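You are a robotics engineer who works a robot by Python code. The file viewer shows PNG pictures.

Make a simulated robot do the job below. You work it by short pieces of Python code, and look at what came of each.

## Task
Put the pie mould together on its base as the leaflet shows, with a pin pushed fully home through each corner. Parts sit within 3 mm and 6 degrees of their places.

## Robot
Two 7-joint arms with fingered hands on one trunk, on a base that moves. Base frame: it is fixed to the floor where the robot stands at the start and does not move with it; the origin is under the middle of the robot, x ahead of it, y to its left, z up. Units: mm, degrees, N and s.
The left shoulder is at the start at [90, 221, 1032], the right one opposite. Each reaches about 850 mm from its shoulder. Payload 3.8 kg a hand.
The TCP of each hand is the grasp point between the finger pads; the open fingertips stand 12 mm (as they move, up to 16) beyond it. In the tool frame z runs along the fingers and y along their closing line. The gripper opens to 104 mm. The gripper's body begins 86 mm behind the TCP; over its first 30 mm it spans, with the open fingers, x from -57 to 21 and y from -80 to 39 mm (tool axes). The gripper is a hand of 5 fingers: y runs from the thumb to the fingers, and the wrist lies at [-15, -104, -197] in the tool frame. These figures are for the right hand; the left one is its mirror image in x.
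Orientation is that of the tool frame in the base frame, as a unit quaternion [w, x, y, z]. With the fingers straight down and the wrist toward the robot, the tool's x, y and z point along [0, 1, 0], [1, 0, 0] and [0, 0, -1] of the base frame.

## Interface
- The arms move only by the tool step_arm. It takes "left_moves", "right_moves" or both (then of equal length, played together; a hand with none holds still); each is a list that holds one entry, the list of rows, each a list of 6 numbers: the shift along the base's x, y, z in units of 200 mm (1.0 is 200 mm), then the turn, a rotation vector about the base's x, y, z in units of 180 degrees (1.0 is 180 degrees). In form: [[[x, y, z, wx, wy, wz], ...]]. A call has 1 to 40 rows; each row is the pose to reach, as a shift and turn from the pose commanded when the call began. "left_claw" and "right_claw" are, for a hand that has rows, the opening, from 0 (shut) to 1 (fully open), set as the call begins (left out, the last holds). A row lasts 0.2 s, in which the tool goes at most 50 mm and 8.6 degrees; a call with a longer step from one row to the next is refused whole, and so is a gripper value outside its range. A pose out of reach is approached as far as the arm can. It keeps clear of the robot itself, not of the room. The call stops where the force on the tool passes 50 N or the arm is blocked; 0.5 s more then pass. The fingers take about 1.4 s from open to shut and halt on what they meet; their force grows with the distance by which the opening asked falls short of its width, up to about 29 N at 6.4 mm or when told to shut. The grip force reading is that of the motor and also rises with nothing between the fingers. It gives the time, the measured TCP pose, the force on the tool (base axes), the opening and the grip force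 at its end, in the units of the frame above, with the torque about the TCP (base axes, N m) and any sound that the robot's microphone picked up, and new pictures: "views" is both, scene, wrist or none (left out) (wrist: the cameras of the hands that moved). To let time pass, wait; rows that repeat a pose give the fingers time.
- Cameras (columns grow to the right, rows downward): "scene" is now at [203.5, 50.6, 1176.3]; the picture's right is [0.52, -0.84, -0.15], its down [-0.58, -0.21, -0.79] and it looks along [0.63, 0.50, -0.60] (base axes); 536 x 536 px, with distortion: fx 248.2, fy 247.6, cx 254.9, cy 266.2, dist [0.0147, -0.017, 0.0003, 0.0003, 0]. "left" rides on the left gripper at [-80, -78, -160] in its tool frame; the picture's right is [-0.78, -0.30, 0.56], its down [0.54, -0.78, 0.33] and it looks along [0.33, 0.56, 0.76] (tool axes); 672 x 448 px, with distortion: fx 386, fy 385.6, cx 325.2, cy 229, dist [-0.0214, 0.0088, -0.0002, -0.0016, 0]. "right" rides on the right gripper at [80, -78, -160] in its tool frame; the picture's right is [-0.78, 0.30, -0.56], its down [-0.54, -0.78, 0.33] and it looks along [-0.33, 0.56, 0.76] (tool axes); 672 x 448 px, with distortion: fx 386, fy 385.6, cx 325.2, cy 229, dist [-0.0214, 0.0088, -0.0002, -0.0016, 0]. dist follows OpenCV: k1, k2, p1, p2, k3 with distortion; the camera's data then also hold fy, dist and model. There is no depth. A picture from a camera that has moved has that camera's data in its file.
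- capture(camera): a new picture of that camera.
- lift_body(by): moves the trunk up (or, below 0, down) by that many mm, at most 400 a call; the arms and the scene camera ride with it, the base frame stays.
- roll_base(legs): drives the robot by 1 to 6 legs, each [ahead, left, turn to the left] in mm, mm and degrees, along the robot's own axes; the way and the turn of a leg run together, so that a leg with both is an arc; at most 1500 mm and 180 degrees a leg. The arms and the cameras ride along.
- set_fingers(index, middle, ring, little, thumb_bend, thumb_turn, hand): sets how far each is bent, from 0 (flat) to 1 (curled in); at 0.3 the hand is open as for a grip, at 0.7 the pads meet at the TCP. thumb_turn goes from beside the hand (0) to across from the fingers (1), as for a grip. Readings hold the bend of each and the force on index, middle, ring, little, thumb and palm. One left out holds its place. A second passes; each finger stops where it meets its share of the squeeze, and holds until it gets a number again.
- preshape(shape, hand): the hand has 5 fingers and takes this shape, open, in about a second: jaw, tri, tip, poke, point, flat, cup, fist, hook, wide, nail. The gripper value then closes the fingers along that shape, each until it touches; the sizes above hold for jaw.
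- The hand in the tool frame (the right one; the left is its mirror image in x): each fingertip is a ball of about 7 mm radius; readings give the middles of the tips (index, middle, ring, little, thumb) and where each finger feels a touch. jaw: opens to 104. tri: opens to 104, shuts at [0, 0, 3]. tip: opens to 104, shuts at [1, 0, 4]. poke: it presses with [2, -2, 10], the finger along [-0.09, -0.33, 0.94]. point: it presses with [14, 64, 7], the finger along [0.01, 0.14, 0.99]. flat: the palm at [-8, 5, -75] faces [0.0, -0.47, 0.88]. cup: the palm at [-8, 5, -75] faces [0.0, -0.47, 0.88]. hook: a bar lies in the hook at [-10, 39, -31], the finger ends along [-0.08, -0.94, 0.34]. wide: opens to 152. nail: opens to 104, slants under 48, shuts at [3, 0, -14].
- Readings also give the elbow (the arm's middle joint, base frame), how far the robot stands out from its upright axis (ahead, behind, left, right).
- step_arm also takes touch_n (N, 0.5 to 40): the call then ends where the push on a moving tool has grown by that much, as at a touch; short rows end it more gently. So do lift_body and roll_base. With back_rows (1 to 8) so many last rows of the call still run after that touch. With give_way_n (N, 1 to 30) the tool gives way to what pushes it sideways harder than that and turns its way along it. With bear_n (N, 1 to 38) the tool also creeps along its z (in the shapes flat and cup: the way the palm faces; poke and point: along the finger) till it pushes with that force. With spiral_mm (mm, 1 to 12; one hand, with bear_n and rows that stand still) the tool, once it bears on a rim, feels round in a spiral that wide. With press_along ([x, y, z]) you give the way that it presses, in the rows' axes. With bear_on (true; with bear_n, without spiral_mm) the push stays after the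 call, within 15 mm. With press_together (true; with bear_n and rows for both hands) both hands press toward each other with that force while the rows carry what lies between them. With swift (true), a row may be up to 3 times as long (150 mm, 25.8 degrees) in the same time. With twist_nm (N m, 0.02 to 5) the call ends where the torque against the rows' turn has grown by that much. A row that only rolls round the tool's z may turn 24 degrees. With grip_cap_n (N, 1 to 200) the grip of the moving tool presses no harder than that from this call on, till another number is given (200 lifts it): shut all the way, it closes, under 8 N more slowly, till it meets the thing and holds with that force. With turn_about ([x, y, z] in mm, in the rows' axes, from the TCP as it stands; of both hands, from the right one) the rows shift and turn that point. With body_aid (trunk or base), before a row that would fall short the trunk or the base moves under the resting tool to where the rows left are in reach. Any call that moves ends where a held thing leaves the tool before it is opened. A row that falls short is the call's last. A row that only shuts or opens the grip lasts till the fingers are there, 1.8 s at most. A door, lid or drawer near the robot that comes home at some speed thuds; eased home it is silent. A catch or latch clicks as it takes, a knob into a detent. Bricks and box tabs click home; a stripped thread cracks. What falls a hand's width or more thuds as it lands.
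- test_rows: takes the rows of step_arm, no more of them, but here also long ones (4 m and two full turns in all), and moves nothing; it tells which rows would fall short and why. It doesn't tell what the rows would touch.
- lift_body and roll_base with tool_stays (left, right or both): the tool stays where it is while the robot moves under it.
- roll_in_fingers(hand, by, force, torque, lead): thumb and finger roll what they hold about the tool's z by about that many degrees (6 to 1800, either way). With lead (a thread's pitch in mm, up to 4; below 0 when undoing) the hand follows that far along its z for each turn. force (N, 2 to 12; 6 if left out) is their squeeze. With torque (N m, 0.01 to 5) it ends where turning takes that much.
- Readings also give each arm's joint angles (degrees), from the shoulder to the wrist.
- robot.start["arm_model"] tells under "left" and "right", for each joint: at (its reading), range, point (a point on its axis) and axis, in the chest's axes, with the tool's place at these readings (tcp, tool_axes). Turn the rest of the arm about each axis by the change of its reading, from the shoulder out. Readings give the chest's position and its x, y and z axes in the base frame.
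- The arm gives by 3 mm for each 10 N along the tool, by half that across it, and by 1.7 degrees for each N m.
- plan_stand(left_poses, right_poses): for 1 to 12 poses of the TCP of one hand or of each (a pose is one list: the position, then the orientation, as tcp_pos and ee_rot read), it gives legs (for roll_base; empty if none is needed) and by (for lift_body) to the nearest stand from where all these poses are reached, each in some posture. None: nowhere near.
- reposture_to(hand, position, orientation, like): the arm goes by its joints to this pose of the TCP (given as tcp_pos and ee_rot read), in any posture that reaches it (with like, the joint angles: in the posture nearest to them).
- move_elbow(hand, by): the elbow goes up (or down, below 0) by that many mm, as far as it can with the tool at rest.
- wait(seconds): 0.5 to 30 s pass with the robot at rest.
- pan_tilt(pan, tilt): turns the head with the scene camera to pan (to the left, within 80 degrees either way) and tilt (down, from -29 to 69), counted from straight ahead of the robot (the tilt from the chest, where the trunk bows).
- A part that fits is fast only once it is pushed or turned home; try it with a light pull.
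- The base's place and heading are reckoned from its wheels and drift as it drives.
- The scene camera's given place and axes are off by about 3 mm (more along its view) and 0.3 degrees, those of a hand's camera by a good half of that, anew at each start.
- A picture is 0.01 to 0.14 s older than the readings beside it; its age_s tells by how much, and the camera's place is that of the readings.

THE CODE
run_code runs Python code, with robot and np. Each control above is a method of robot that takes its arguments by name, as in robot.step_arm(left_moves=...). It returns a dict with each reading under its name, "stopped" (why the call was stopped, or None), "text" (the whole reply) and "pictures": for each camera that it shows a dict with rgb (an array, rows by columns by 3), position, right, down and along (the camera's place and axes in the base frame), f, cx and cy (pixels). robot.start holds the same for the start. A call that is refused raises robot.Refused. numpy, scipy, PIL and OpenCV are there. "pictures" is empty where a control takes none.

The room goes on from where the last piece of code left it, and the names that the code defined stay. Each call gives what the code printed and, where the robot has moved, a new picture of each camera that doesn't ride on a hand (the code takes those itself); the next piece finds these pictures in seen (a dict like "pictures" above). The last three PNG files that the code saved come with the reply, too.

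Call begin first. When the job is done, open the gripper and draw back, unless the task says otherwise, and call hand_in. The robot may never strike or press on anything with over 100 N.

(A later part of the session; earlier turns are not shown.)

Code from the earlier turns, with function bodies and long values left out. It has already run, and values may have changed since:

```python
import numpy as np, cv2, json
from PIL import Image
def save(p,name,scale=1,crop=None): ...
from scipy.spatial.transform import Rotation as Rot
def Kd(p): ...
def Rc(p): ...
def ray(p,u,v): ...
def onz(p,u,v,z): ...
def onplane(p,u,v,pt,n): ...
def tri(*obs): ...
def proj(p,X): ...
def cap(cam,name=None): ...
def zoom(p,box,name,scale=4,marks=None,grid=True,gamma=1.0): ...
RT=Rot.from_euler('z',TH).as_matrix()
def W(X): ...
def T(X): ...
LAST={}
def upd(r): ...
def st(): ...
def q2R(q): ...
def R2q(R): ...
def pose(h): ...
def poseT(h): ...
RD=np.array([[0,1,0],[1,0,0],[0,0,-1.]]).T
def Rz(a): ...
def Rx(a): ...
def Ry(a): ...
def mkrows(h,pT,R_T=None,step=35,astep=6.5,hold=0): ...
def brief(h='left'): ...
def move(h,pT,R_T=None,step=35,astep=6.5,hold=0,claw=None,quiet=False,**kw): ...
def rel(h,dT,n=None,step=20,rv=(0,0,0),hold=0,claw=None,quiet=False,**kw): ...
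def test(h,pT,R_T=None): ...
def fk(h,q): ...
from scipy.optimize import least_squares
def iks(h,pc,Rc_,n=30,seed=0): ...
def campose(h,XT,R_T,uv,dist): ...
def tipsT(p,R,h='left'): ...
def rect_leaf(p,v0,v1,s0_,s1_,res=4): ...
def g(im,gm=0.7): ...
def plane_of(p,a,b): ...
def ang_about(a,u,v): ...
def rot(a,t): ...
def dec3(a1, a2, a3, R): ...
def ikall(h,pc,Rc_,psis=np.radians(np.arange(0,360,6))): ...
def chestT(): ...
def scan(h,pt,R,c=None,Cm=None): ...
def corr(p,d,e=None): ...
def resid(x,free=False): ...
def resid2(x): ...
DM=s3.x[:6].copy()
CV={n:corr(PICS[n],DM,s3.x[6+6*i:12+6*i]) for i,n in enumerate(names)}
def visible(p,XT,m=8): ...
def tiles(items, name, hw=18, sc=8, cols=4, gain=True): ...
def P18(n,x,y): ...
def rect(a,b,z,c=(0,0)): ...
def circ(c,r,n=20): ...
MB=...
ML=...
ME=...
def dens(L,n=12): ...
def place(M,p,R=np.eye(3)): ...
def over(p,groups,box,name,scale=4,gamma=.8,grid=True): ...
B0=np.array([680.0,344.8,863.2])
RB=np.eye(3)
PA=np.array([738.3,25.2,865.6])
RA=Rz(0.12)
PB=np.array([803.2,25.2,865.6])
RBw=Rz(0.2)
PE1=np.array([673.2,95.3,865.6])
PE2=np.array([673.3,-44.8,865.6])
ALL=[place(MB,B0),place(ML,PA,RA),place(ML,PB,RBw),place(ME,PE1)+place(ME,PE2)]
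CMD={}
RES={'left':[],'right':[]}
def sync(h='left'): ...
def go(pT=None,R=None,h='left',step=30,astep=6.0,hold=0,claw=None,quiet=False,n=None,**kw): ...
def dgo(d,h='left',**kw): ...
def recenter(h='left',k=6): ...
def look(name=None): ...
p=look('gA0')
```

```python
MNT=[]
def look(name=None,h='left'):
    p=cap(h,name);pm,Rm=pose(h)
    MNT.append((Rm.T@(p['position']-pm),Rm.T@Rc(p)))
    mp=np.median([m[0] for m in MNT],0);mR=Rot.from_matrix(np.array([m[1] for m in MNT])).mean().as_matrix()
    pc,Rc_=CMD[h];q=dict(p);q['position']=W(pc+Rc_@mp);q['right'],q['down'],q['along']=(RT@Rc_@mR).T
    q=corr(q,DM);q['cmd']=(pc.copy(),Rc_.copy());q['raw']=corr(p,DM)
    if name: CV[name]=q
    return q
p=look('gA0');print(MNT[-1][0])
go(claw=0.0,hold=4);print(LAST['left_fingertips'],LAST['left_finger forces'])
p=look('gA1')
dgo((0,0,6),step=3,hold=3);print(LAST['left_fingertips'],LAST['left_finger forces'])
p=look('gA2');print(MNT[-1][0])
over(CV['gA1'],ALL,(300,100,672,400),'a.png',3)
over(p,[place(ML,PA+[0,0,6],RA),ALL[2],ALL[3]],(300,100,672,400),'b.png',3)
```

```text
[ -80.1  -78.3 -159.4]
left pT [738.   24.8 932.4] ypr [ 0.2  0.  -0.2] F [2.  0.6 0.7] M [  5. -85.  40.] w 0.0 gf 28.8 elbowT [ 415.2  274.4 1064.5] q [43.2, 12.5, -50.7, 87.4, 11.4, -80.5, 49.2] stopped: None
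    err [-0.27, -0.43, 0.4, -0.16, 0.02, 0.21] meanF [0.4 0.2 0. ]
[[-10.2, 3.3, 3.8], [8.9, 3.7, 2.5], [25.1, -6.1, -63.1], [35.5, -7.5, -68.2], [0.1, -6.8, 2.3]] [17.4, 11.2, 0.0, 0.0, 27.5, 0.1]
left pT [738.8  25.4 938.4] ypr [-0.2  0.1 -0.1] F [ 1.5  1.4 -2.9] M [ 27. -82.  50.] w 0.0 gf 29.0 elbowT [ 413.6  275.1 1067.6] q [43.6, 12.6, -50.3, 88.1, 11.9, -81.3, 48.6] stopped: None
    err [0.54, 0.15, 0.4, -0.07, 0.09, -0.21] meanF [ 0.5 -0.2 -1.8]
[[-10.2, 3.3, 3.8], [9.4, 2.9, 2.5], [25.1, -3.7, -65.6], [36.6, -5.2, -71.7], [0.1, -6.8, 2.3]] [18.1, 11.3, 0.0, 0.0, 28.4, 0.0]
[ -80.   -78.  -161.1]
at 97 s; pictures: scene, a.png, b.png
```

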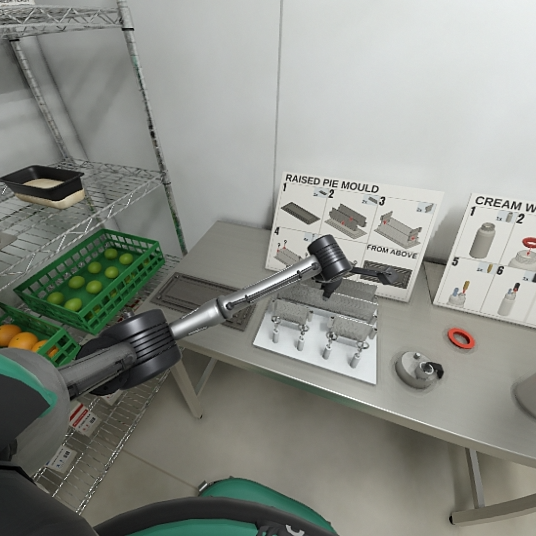

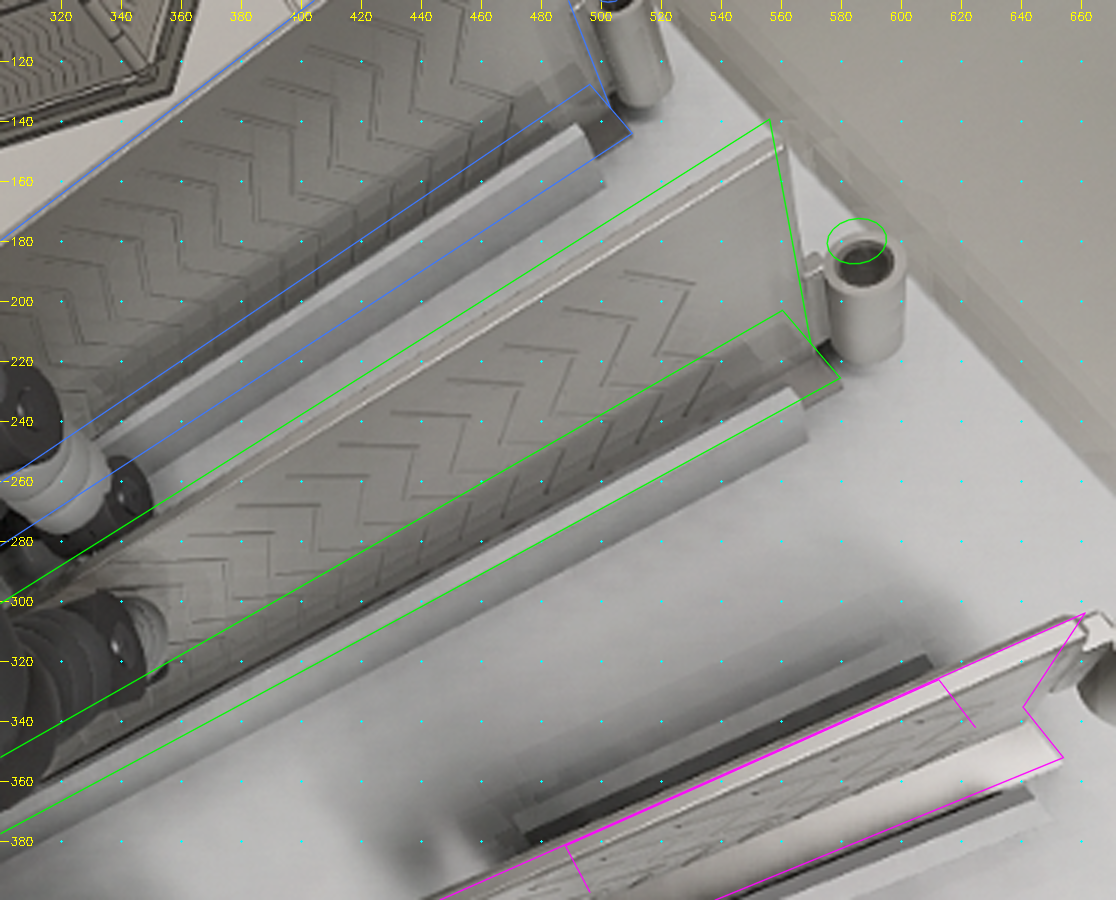

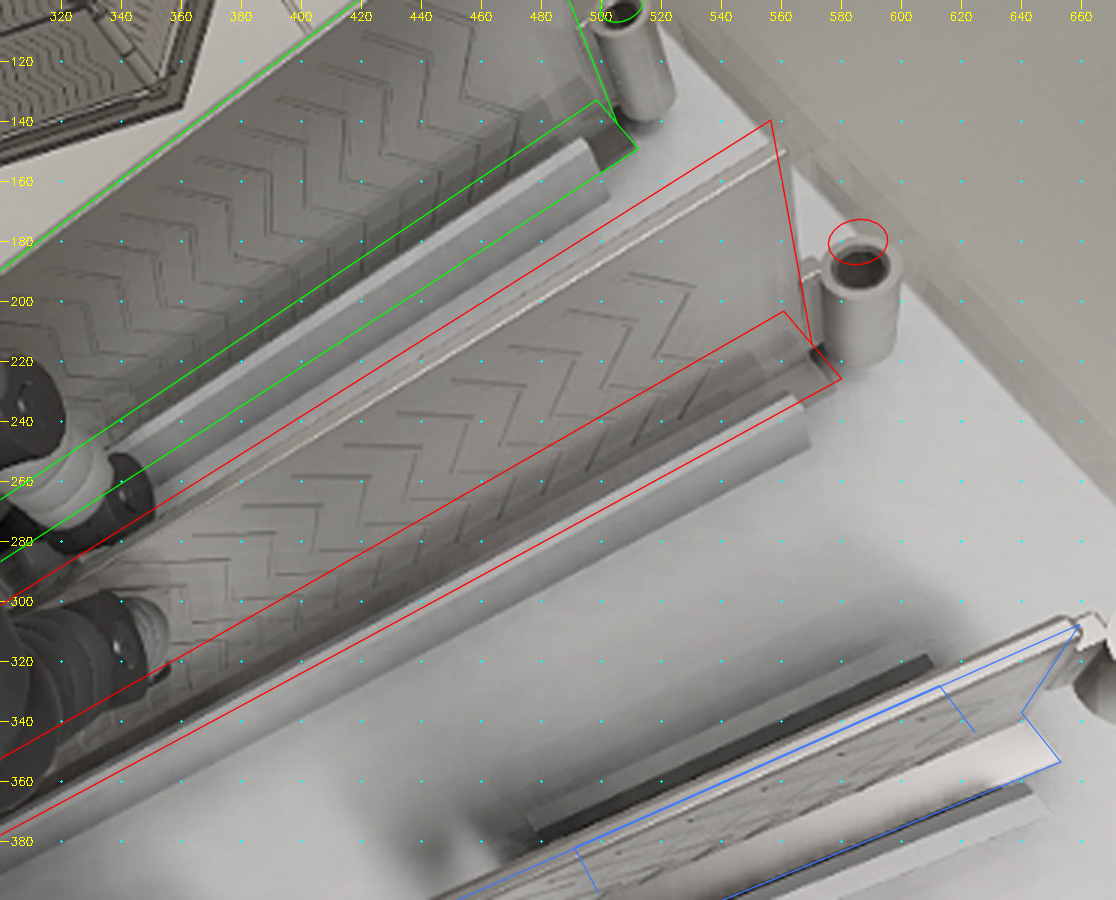

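```python
dgo((0,0,16),step=4,hold=2)
go((738.3,25.2,1045),step=15,hold=3);print(LAST['left_fingertips'],LAST['left_finger forces'])
p=look('hA0');over(p,[place(ML,PA+[0,0,113],RA)],(300,100,672,400),'a.png',3.5)
s=cap('scene');zoom(s,(250,170,420,330),'b.png',6)
```

```text
left pT [737.7  24.7 954.7] ypr [-0.4  0.1 -0.1] F [ 0.1  0.1 -1. ] M [-31. -32.  20.] w 0.0 gf 29.2 elbowT [ 420.   277.9 1073. ] q [44.6, 12.4, -49.6, 89.3, 12.6, -83.3, 48.0] stopped: None
    err [-0.62, -0.54, 0.7, -0.07, 0.09, -0.37] meanF [-0.1  0.2 -1.2]
left pT [ 738.7   23.  1044.3] ypr [-0.4  0.1 -0.1] F [-0.1 -0.7 -1.6] M [ -9. -29.   0.] w 0.0 gf 28.4 elbowT [ 449.8  275.7 1109.3] q [54.0, 12.6, -48.3, 93.3, 19.8, -93.8, 47.7] stopped: None
    err [0.43, -2.22, -0.7, -0.07, 0.09, -0.37] meanF [-0.3  0.2 -2. ]
[[-8.7, 1.9, 3.9], [8.8, 3.7, 4.4], [25.1, -3.7, -65.6], [36.6, -5.2, -71.7], [0.1, -6.8, 2.3]] [15.2, 13.0, 0.0, 0.1, 28.1, 0.1]
at 101 s; pictures: scene, a.png, b.png
```

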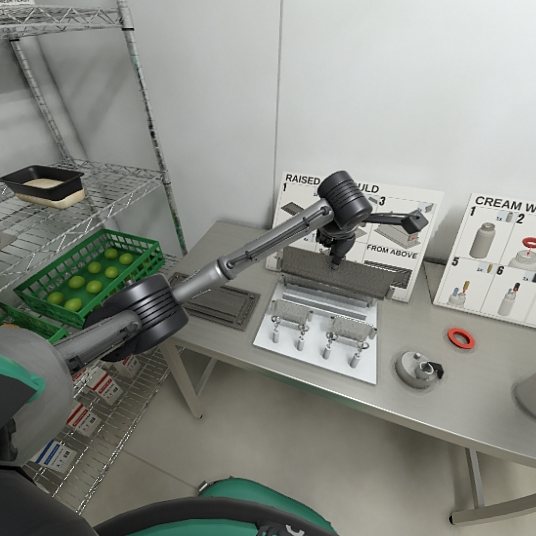

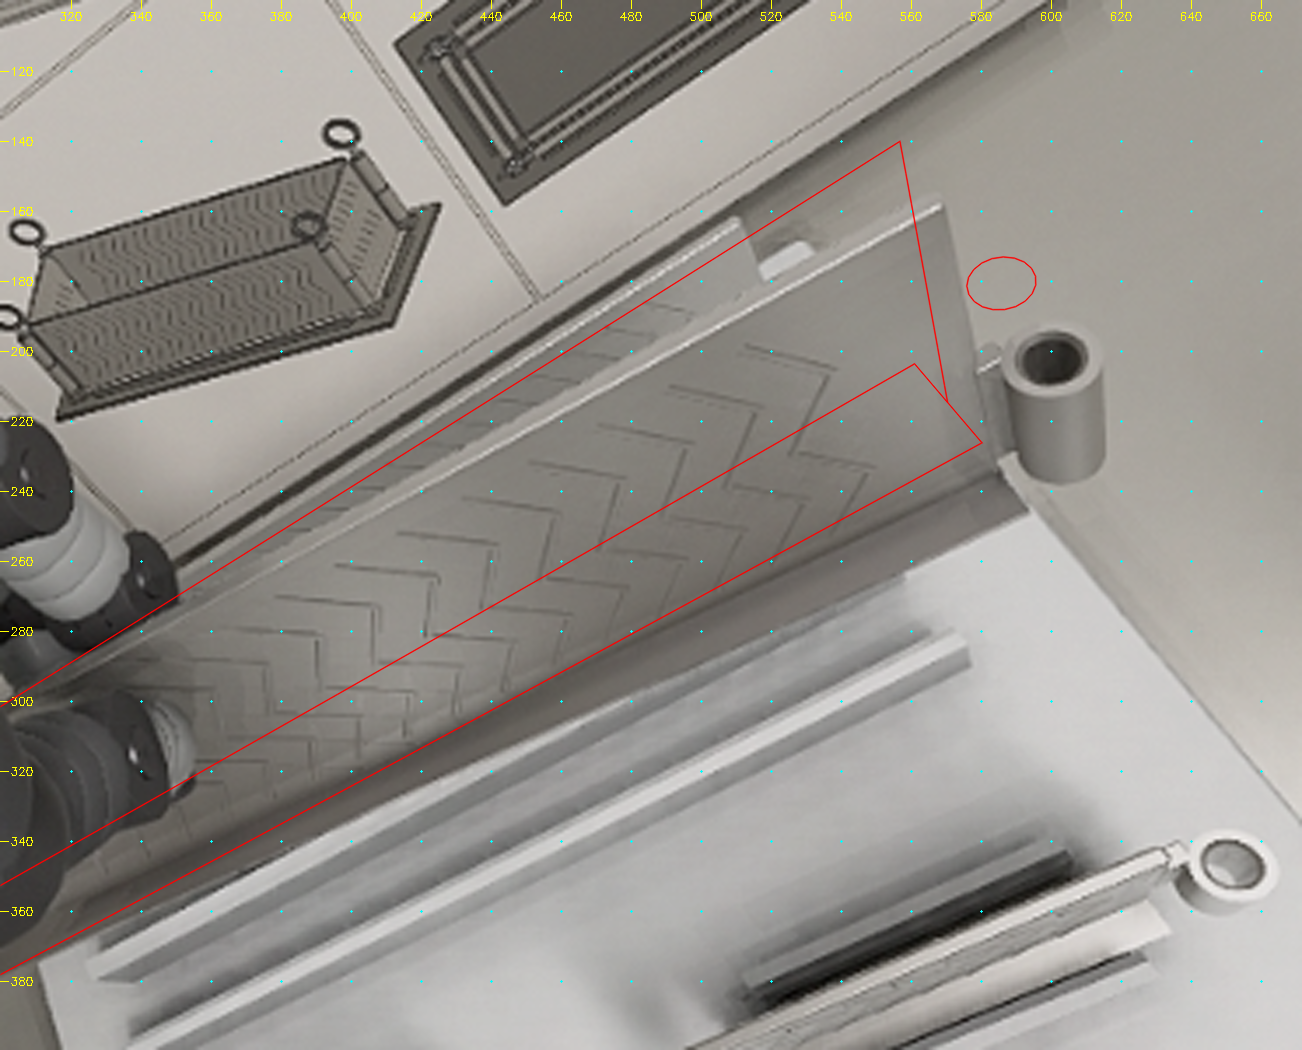

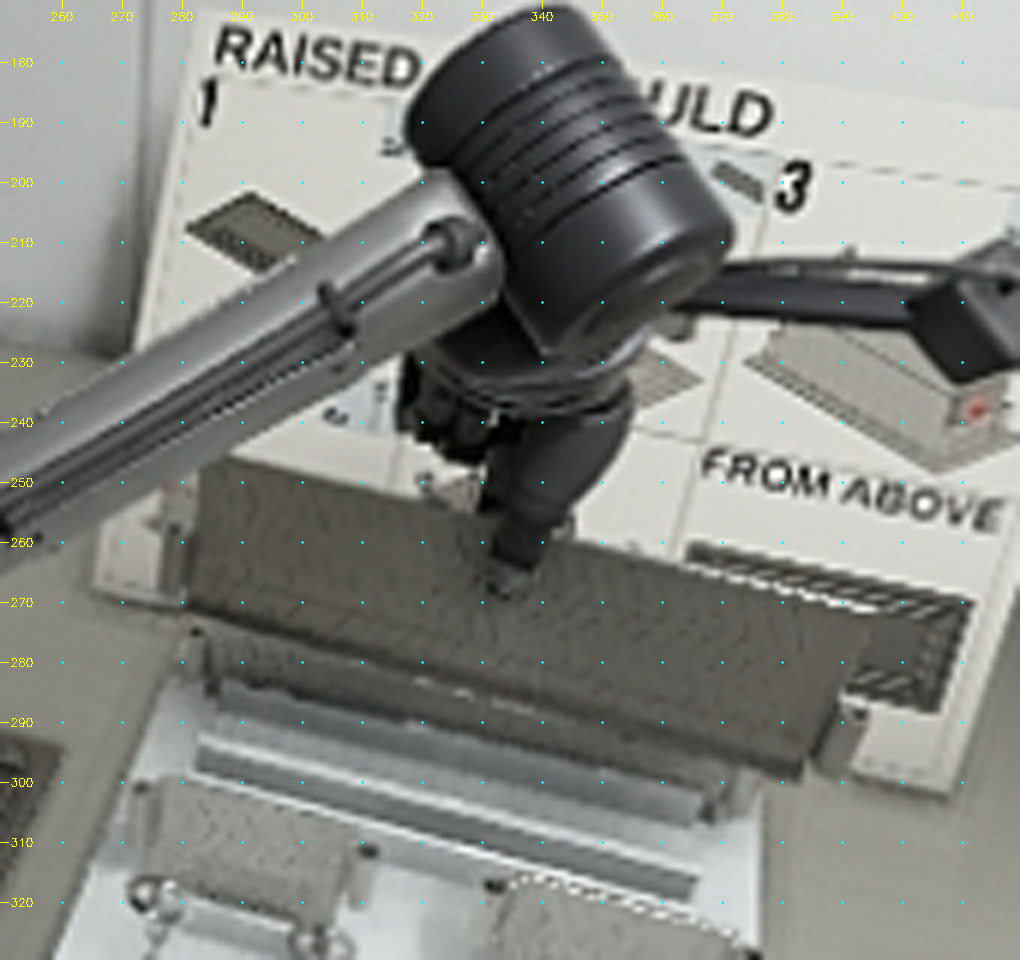

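```python
def fitpose(obs,p0,R0,sp=(3,1,1),sr=(3,3,5),piv=(0,0,0),verbose=True):
    # obs: (pic,'p',X,uv[,sig]) or (pic,'l',(Xa,Xb),uv[,sig]); prior about pivot (model coords)
    piv=np.array(piv,float);c0=p0+R0@piv
    def pr(x): R=Rot.from_rotvec(np.radians(x[3:])).as_matrix()@R0;return c0+x[:3]-R@piv,R
    def f(x):
        p,R=pr(x);r=[]
        for o in obs:
            pic=o[0];sg=o[4] if len(o)>4 else .4
            if o[1]=='p': r+=list((proj(pic,W(p+R@np.array(o[2],float)))-o[3])/sg)
            else:
                a,b=[W(p+R@np.array(q,float)) for q in o[2]];oo,w=ray(pic,*o[3]);n=np.cross(a-oo,b-oo);n/=np.linalg.norm(n);r.append(n@w*pic['f']/sg)
        return np.r_[r,x[:3]/sp,x[3:]/sr]
    s=least_squares(f,np.zeros(6));sd=np.sqrt(np.diag(np.linalg.inv(s.jac.T@s.jac)))
    if verbose: print('dx',np.round(s.x,2).tolist(),'sd',np.round(sd,2).tolist(),'res',np.round(s.fun[:-6],1).tolist())
    return pr(s.x)
def Z(box,sc): return lambda X,Y:(box[0]+(X+.5)/sc-.5,box[1]+(Y+.5)/sc-.5)
z=Z((300,100),3.5);p=CV['hA0'];sS=cap('scene')
top=((-.8,-119,79.8),(-.8,119,79.8));foot=((-8,-119,.3),(-8,119,.3));endR=((0,-119,0),(0,-119,80))
obsA=[(p,'p',(-.8,-119,79.8),z(941,206)),(p,'p',(-4,-126,41.3),z(1052,357)),(p,'p',(-8,-119,.5),z(1029,511)),(p,'l',top,z(600,391)),(p,'l',top,z(400,497)),(p,'l',foot,z(640,699)),(p,'l',foot,z(300,868)),(p,'p',(-1,-119,1.5),z(999,468),1.)]
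pw,Rw=fitpose(obsA,PA+[0,0,113],RA,piv=(0,0,63));print(pw,Rot.from_matrix(Rw).as_euler('ZYX',degrees=True))
over(p,[place(ML,pw,Rw)],(300,140,640,380),'a.png',4)
over(sS,[place(ML,pw,Rw),ALL[2],ALL[3],ALL[0]],(150,220,420,370),'b.png',5)
```

```text
dx [-3.52, 1.19, 0.1, -0.27, 3.61, -2.82] sd [0.46, 0.28, 0.93, 0.18, 0.22, 0.13] res [-0.6, -2.6, -2.5, -5.3, 1.4, 4.9, 1.3, 4.8, 1.4, -5.2, 0.5, 2.6]
[730.8  26.2 978.8] [-2.7  3.6 -0.3]
at 101 s; pictures: a.png, b.png
```

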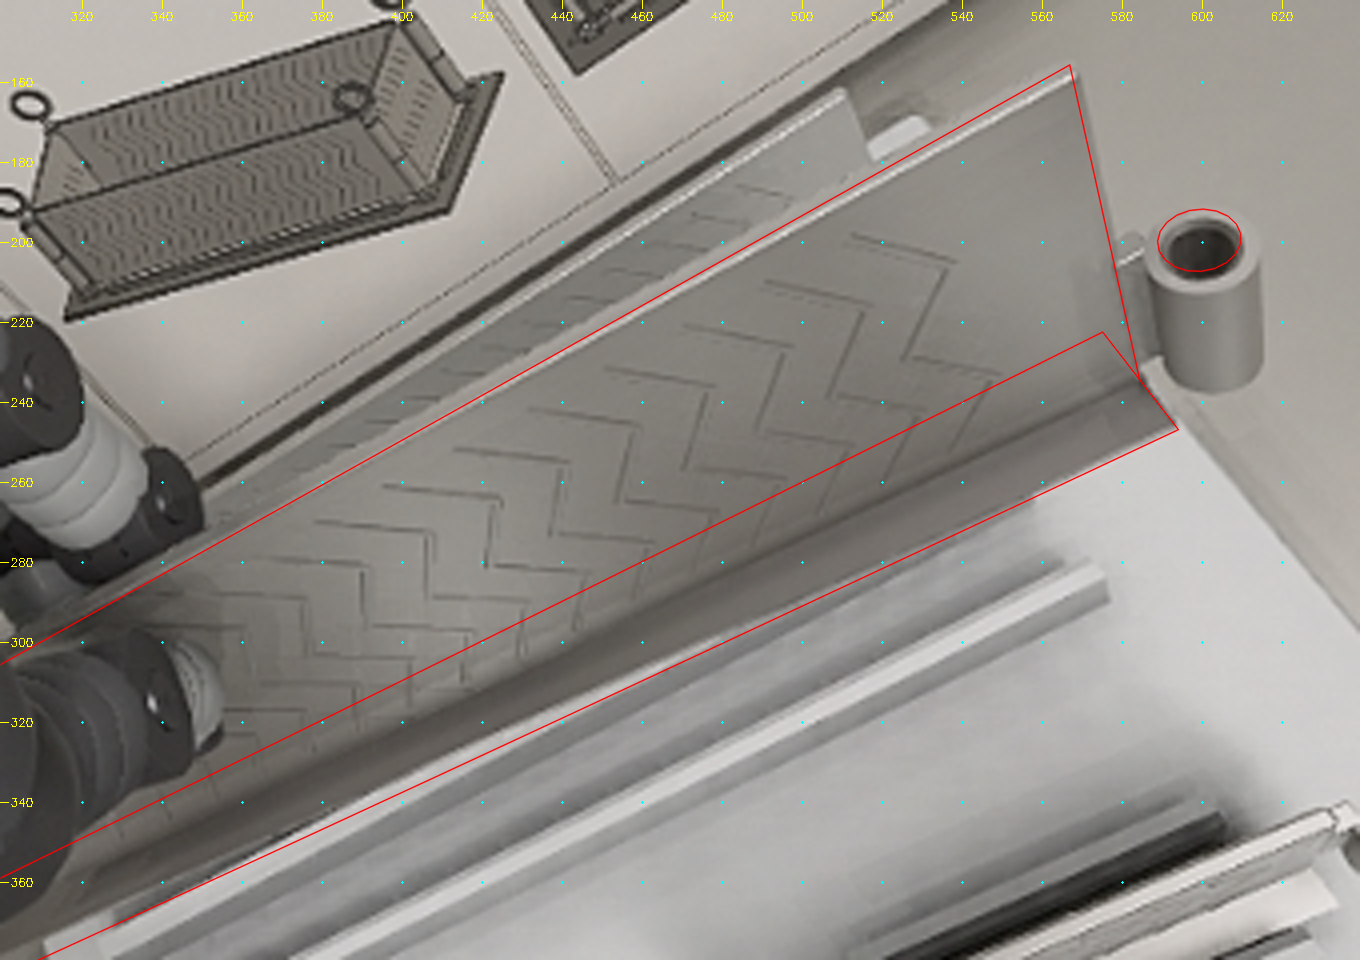

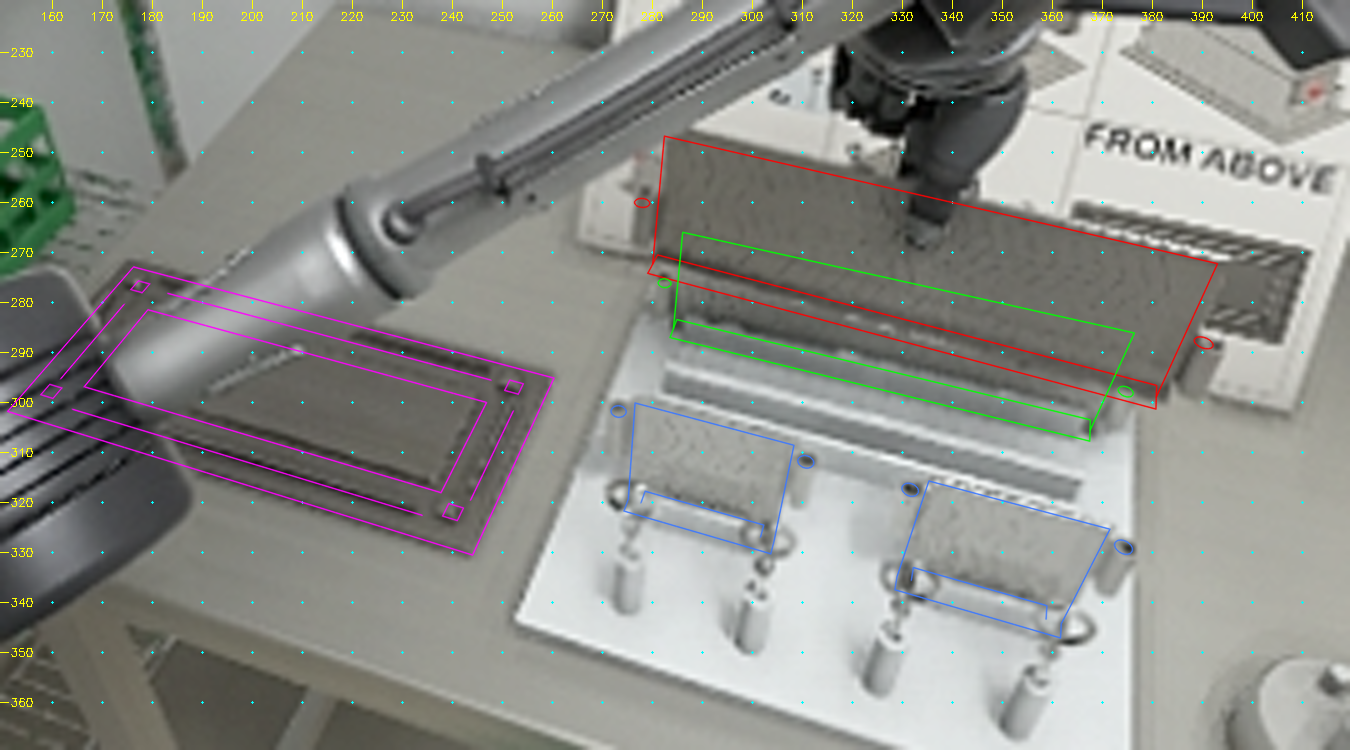

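```python
zoom(CV['hA0'],(540,145,630,260),'a.png',10,gamma=.8)
zoom(CV['gA0'],(530,125,620,240),'b.png',10,gamma=.8)
zoom(CV['gA0'],(400,380,520,448),'c.png',10,gamma=.8)
```

```text
at 101 s; pictures: a.png, b.png, c.png
```

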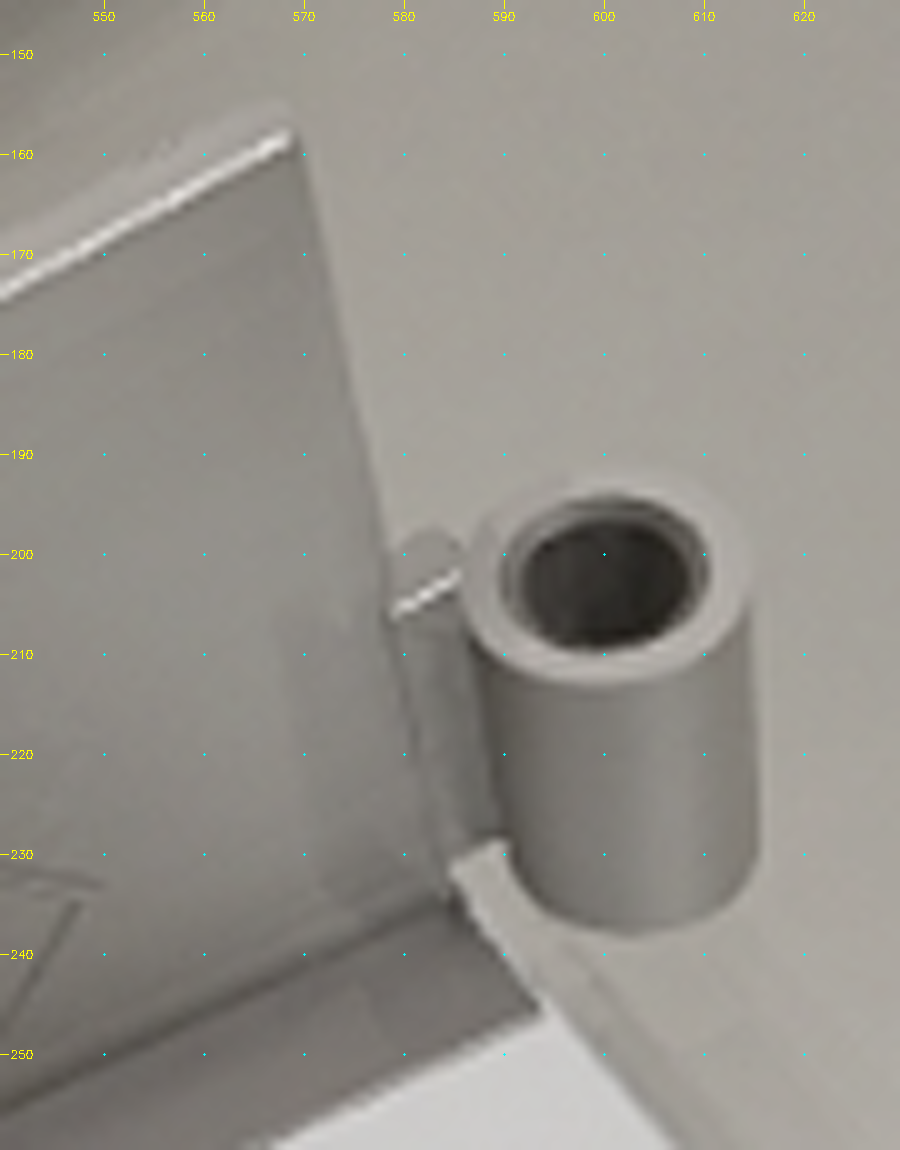

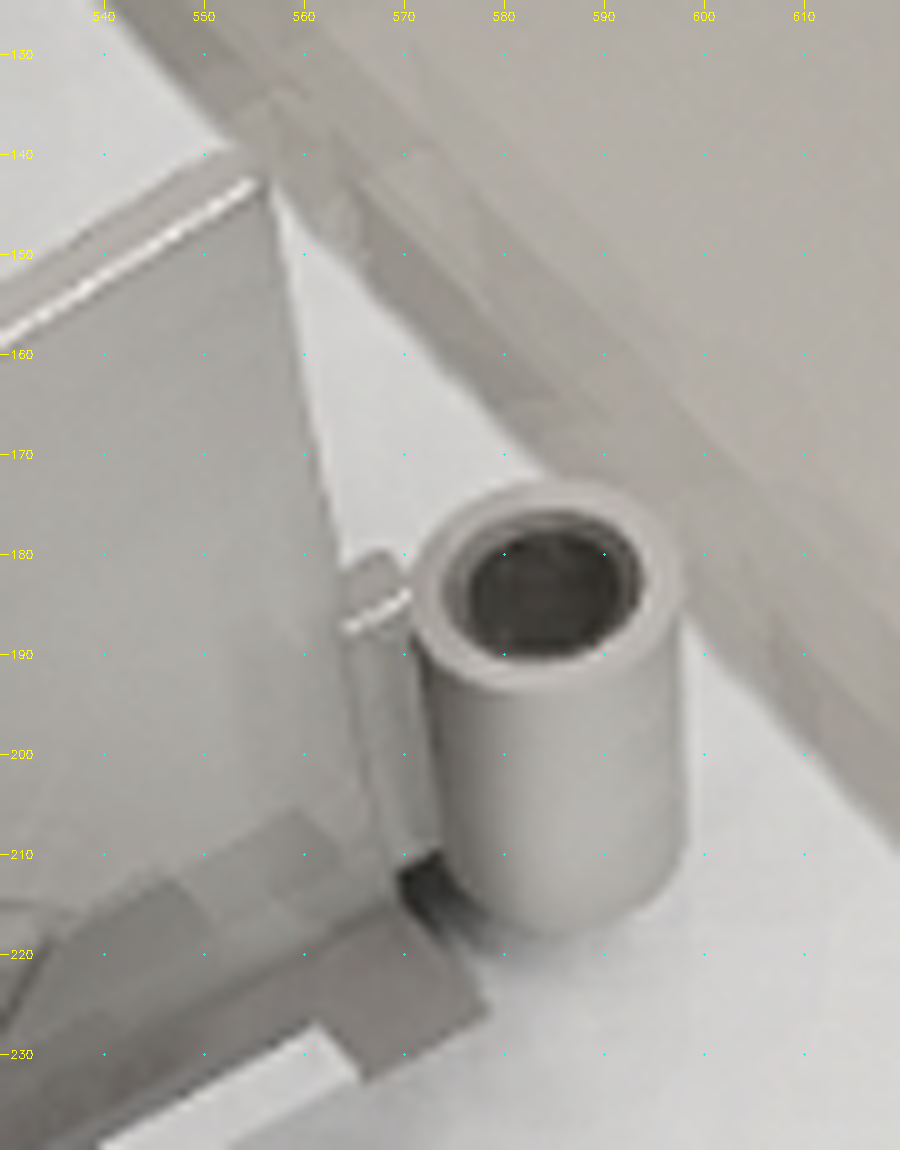

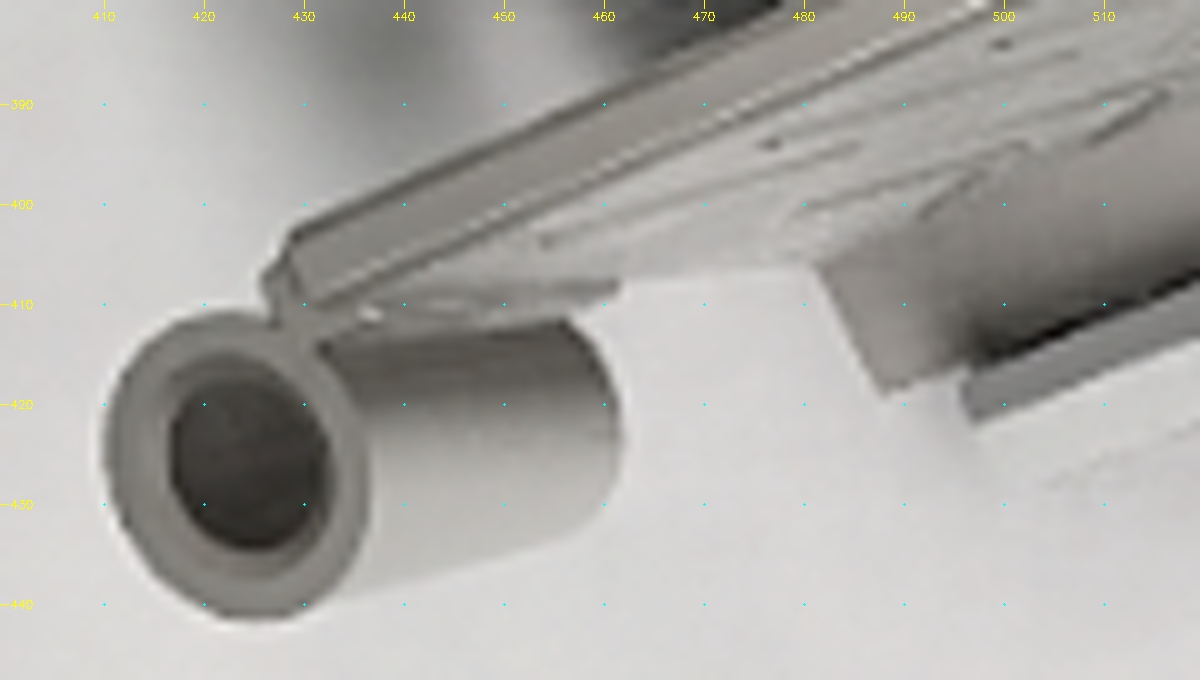

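```python
g0=CV['gA0']
for nm,uv,zz in [('A top front',(555.5,142.7),945.4),('A top back',(553,139),945.6),('A kn',(584.2,182.8),906.9),('A foot',(578.5,225.7),866.5),('A junc',(568.7,215.3),867),('A tab',(563.7,187.5),906.9),
 ('E kn',(423.3,426),941),('E top back',(428.5,403),945.6),('E top front',(431.5,410.3),945.6),('E junc',(480.7,406),867),('E foot',(488,419),867),('E kn od',(410,425),941),('E kn od',(436.6,428),941),('E kn od',(421,410.4),941),('E kn od',(426,441.5),941)]:
    print(nm,np.round(T(onz(g0,*uv,zz)),2).tolist())
print(T(g0['position']))
for k,o in {'A top':[(g0,555.5,142.7),P18('rk0',836,573),P18('rk5',767,372),P18('rk6',722,209)],'A kn':[(g0,584.2,182.8),P18('rk0',890,593),P18('rk5',820,404),P18('rk6',773,251),P18('c2',578,192)],'E kn':[(g0,423.3,426),P18('rk1',1028,776),P18('rk5',638,652),P18('rk6',608,451),P18('c2',698,210)]}.items():
    X,e=tri(*o);print(k,T(X),e)
```

```text
A top front [737.51, -92.87, 945.4]
A top back [739.32, -93.08, 945.6]
A kn [733.57, -99.74, 906.9]
A foot [730.95, -93.41, 866.5]
A junc [738.26, -92.96, 867.0]
A tab [736.54, -92.29, 906.9]
E kn [668.82, 2.0, 941.0]
E top back [674.61, -5.0, 945.6]
E top front [672.05, -4.95, 945.6]
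E junc [672.3, -3.48, 867.0]
E foot [665.7, -3.85, 867.0]
E kn od [670.84, 6.8, 941.0]
E kn od [666.58, -2.48, 941.0]
E kn od [673.87, 0.47, 941.0]
E kn od [663.91, 3.31, 941.0]
[ 657.9  -56.  1093.4]
A top [739.3 -93.2 945.2] [1.4 0.5 0.6 0.9]
A kn [ 734.4 -100.5  906.6] [0.9 0.2 1.1 0.3 0.4]
E kn [669.2   1.3 941.3] [0.7 1.  0.5 0.4 0.6]
at 101 s; pictures: none, as the robot has not moved
```

```python
ML=[np.array([(-1,-119,1.5),(-1,-119,79.8),(-1,119,79.8),(-1,119,1.5)],float),rect(7.55,119.3,0.9)]+[circ((-4.8,s*126,41.3),3.6) for s in(1,-1)]
ME=[np.array([(-1,-39.5,1.5),(-1,-39.5,79.8),(-1,39.5,79.8),(-1,39.5,1.5)],float),np.array([(0,-40,1.5),(-7.65,-40,1.5),(-7.65,40,1.5),(0,40,1.5)]),np.array([(0,-32,1.5),(7.7,-32,1.5),(7.7,32,1.5),(0,32,1.5)])]+[circ((-4.5,s*46,75.4),3.6) for s in(1,-1)]
top=((-1,-119,79.8),(-1,119,79.8));foot=((-7.55,-119,.9),(-7.55,119,.9))
TC=(-1,-119,79.8);KN=(-4.9,-125.9,41.3);FC=(-7.55,-119.4,.9);JC=(-.3,-118.9,1.4)
p=CV['hA0'];z4=Z((300,140),4)
obsA=[(p,'p',TC,(568.8,158.3)),(p,'p',KN,(600.2,201.9)),(p,'p',FC,(594,245.7)),(p,'p',JC,(585,234.5),.8),(p,'l',top,z(600,391)),(p,'l',top,z(400,497)),(p,'l',foot,z4(700,640)),(p,'l',foot,z4(345,805))]
pw,Rw=fitpose(obsA,PA+[-1.8,0,113],RA,sp=(1,1,.7),piv=(0,0,63));print(pw,Rot.from_matrix(Rw).as_euler('ZYX',degrees=True))
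over(p,[place(ML,pw,Rw)],(300,140,640,380),'a.png',4)
def inhand(pw,Rw,cmd): pc,Rc_=cmd;return Rc_.T@(pw-pc),Rc_.T@Rw
def handfor(pw,Rw,IH): Rh=Rw@IH[1].T;return np.array(pw)-Rh@IH[0],Rh
def held(IH,cmd=None): pc,Rc_=cmd or CMD['left'];return pc+Rc_@IH[0],Rc_@IH[1]
IH=inhand(pw,Rw,p['cmd'])
tgt=B0+[-42,0,0]
ph,Rh=handfor(tgt+[0,0,115],RB,IH);print(ph,Rot.from_matrix(Rh@RD.T).as_euler('ZYX',degrees=True))
go((738,345,1045),Rh,step=22);go(ph,Rh,step=20)
ph,Rh=handfor(tgt+[0,0,20],RB,IH);go(ph,Rh,step=15,hold=2)
p=look('hA1');over(p,[place(ML,*held(IH)),place(MB,B0,RB)],(300,100,672,400),'b.png',3.5)
```

```text
dx [0.1, 1.08, -0.12, -0.32, 3.42, -3.71] sd [0.34, 0.21, 0.65, 0.17, 0.18, 0.13] res [-0.2, -0.6, 0.1, -1.2, 0.1, 0.9, -0.7, 0.3, -0.2, 1.4, 1.1, -1.7]
[732.8  26.  978.6] [-3.6  3.4 -0.4]
[ 639.6  343.8 1044.8] [ 3.6 -3.4  0.2]
left pT [ 739.2  345.6 1046.6] ypr [ 3.4 -3.6 -0. ] F [-0.1  0.1 -0.6] M [ 26. -18.  20.] w 0.0 gf 28.9 elbowT [ 326.1  462.8 1132.6] q [34.2, 53.4, -21.8, 103.5, 43.3, -74.7, 28.0] stopped: None
    err [1.24, 0.55, 1.6, -0.2, -0.21, -0.18] meanF 
left pT [ 639.4  343.5 1046.3] ypr [ 3.5 -3.5  0.2] F [ 0.1 -0.6  0.6] M [-4. 22. 10.] w 0.0 gf 29.2 elbowT [ 240.3  511.4 1184.9] q [4.2, 72.8, -1.8, 125.8, 50.3, -68.8, 41.2] stopped: None
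    err [-0.18, -0.31, 1.48, -0.02, -0.07, -0.08] meanF 
left pT [640.  343.7 950. ] ypr [ 3.7 -3.4 -0. ] F [-0.4  0.   0.1] M [ 3. 10. 20.] w 0.0 gf 28.6 elbowT [ 228.3  497.8 1146.5] q [-1.8, 65.8, -9.2, 120.7, 37.1, -59.3, 41.7] stopped: None
    err [0.41, -0.08, 0.18, -0.26, 0.04, 0.08] meanF [ 0.6 -0.2 -0.7]
at 108 s; pictures: scene, a.png, b.png
```

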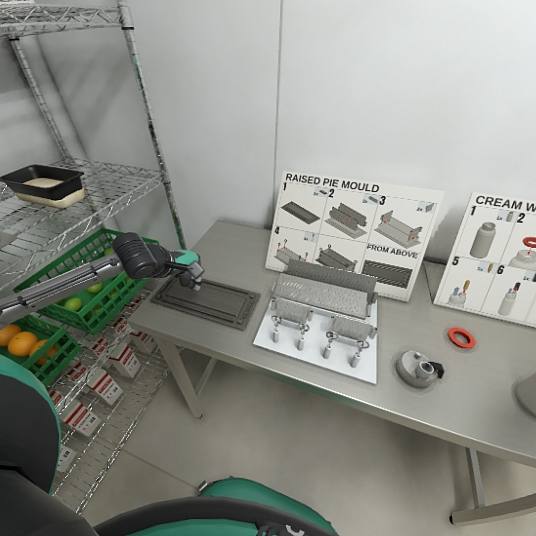

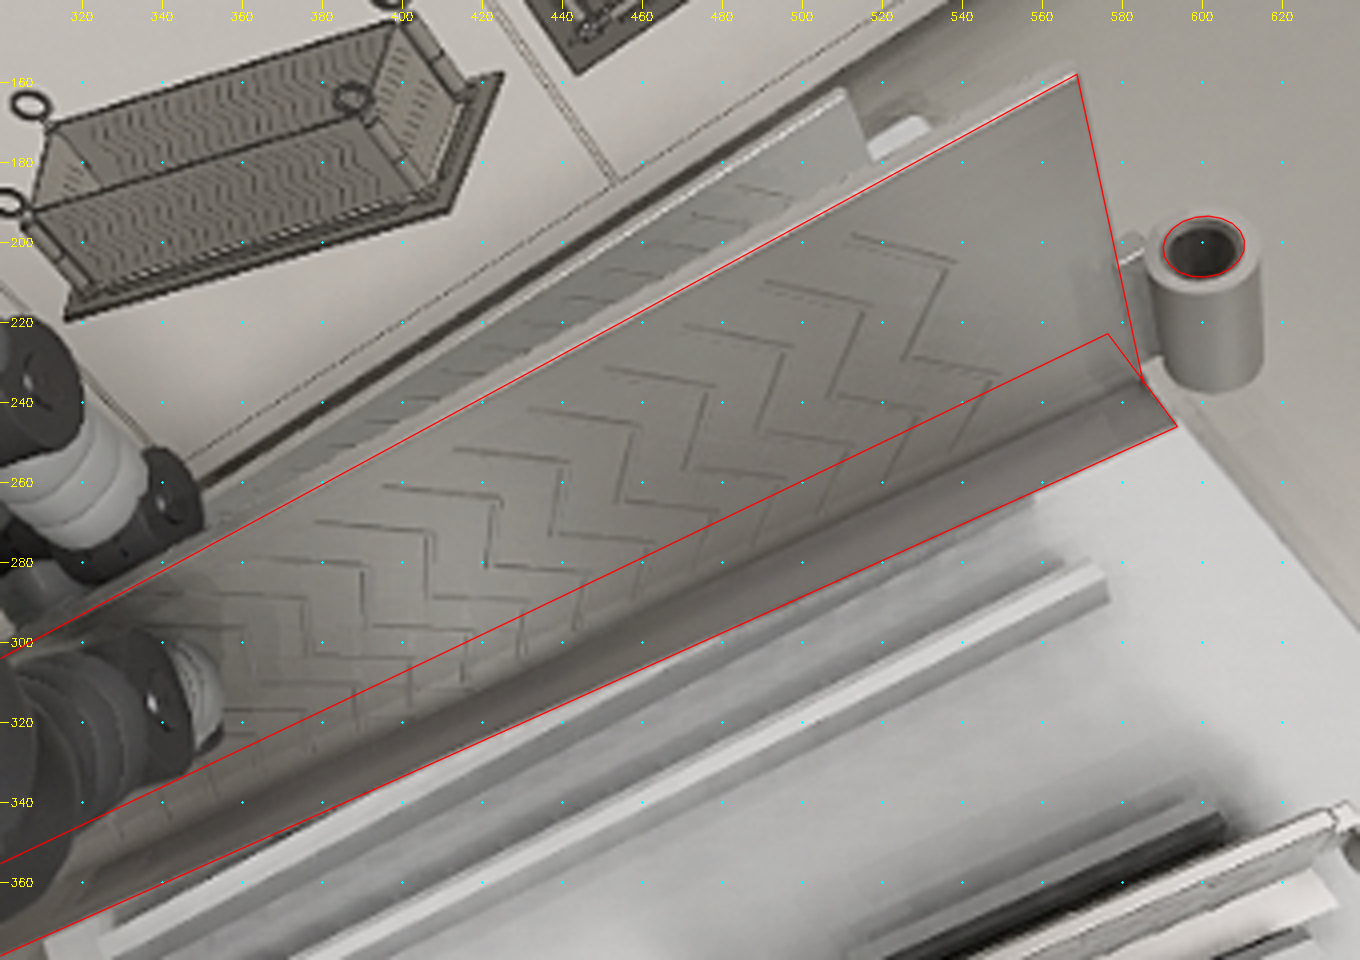

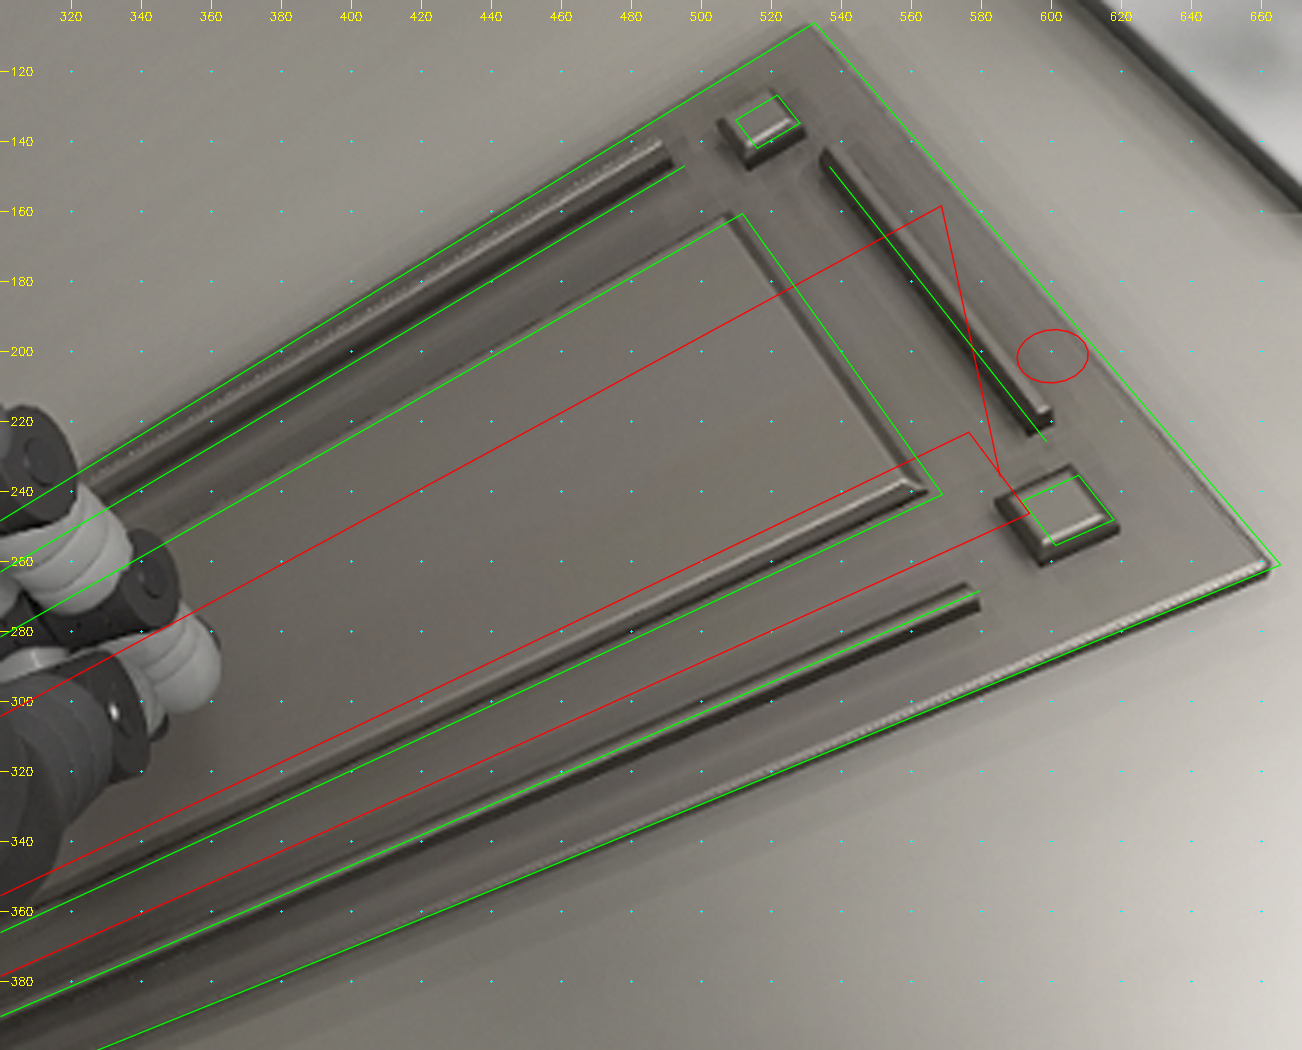

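```python
print(LAST['left_fingertips'],LAST['left_finger forces'])
s=cap('scene');zoom(s,(240,240,400,390),'a.png',7)
go((640,344,1040),RD,claw=0.5);r=go((700,170,1050),RD);print(r['text'][:200])
p=look('d0');save(p,'b.png',1.8)
go((730,40,1050),RD);p=look('d1');save(p,'c.png',1.8)
```

```text
[[-8.8, -0.3, 2.2], [9.3, -0.3, 2.2], [25.1, -3.7, -65.6], [36.6, -5.2, -71.7], [-0.7, -0.1, 0.1]] [0.0, 0.1, 0.1, 0.0, 0.0, 0.0]
left pT [ 639.5  343.9 1040.1] ypr [ 0.  -0.  -0.3] F [-0.3 -0.  -0.2] M [-13.  25.  20.] w 51.5 gf 0.1 elbowT [ 247.7  511.3 1181. ] q [8.9, 71.5, -5.2, 122.7, 55.1, -70.3, 34.8] stopped: None
    err [-0.51, -0.12, 0.1, -0.25, -0.04, 0.05] meanF 
left pT [ 700.4  167.8 1052.2] ypr [ 0.  -0.1 -0.1] F [-0.3  0.6  0.3] M [15. 16. 10.] w 51.9 gf 0.3 elbowT [ 387.5  394.  1104.5] q [44.0, 36.8, -37.2, 113.3, 32.0, -92.6, 43.1] stopped: None
    err [0.44, -2.22, 2.2, -0.09, -0.07, 0.05] meanF 
time_s: 111.0
left_tcp_pos: [619.5, 367.4, 1052.2]
left_ee_rot: [0.001, 0.593, 0.805, 0.0]
left_force: [-0.5, 0.5, 0.3]
left_moment: [0.01, 0.02, 0.01]
left_gripper_width: 51.9
left_finger_force: 0.3

left pT [ 730.6   38.  1049.9] ypr [ 0.  -0.1 -0.1] F [ 0.3 -0.9  0.1] M [ 2. 41. 10.] w 51.9 gf 0.1 elbowT [ 447.6  295.2 1111.5] q [54.3, 16.2, -48.9, 97.0, 22.2, -94.8, 49.2] stopped: None
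    err [0.6, -2.05, -0.1, -0.09, -0.07, 0.05] meanF
at 112 s; pictures: scene, a.png, b.png, c.png
```

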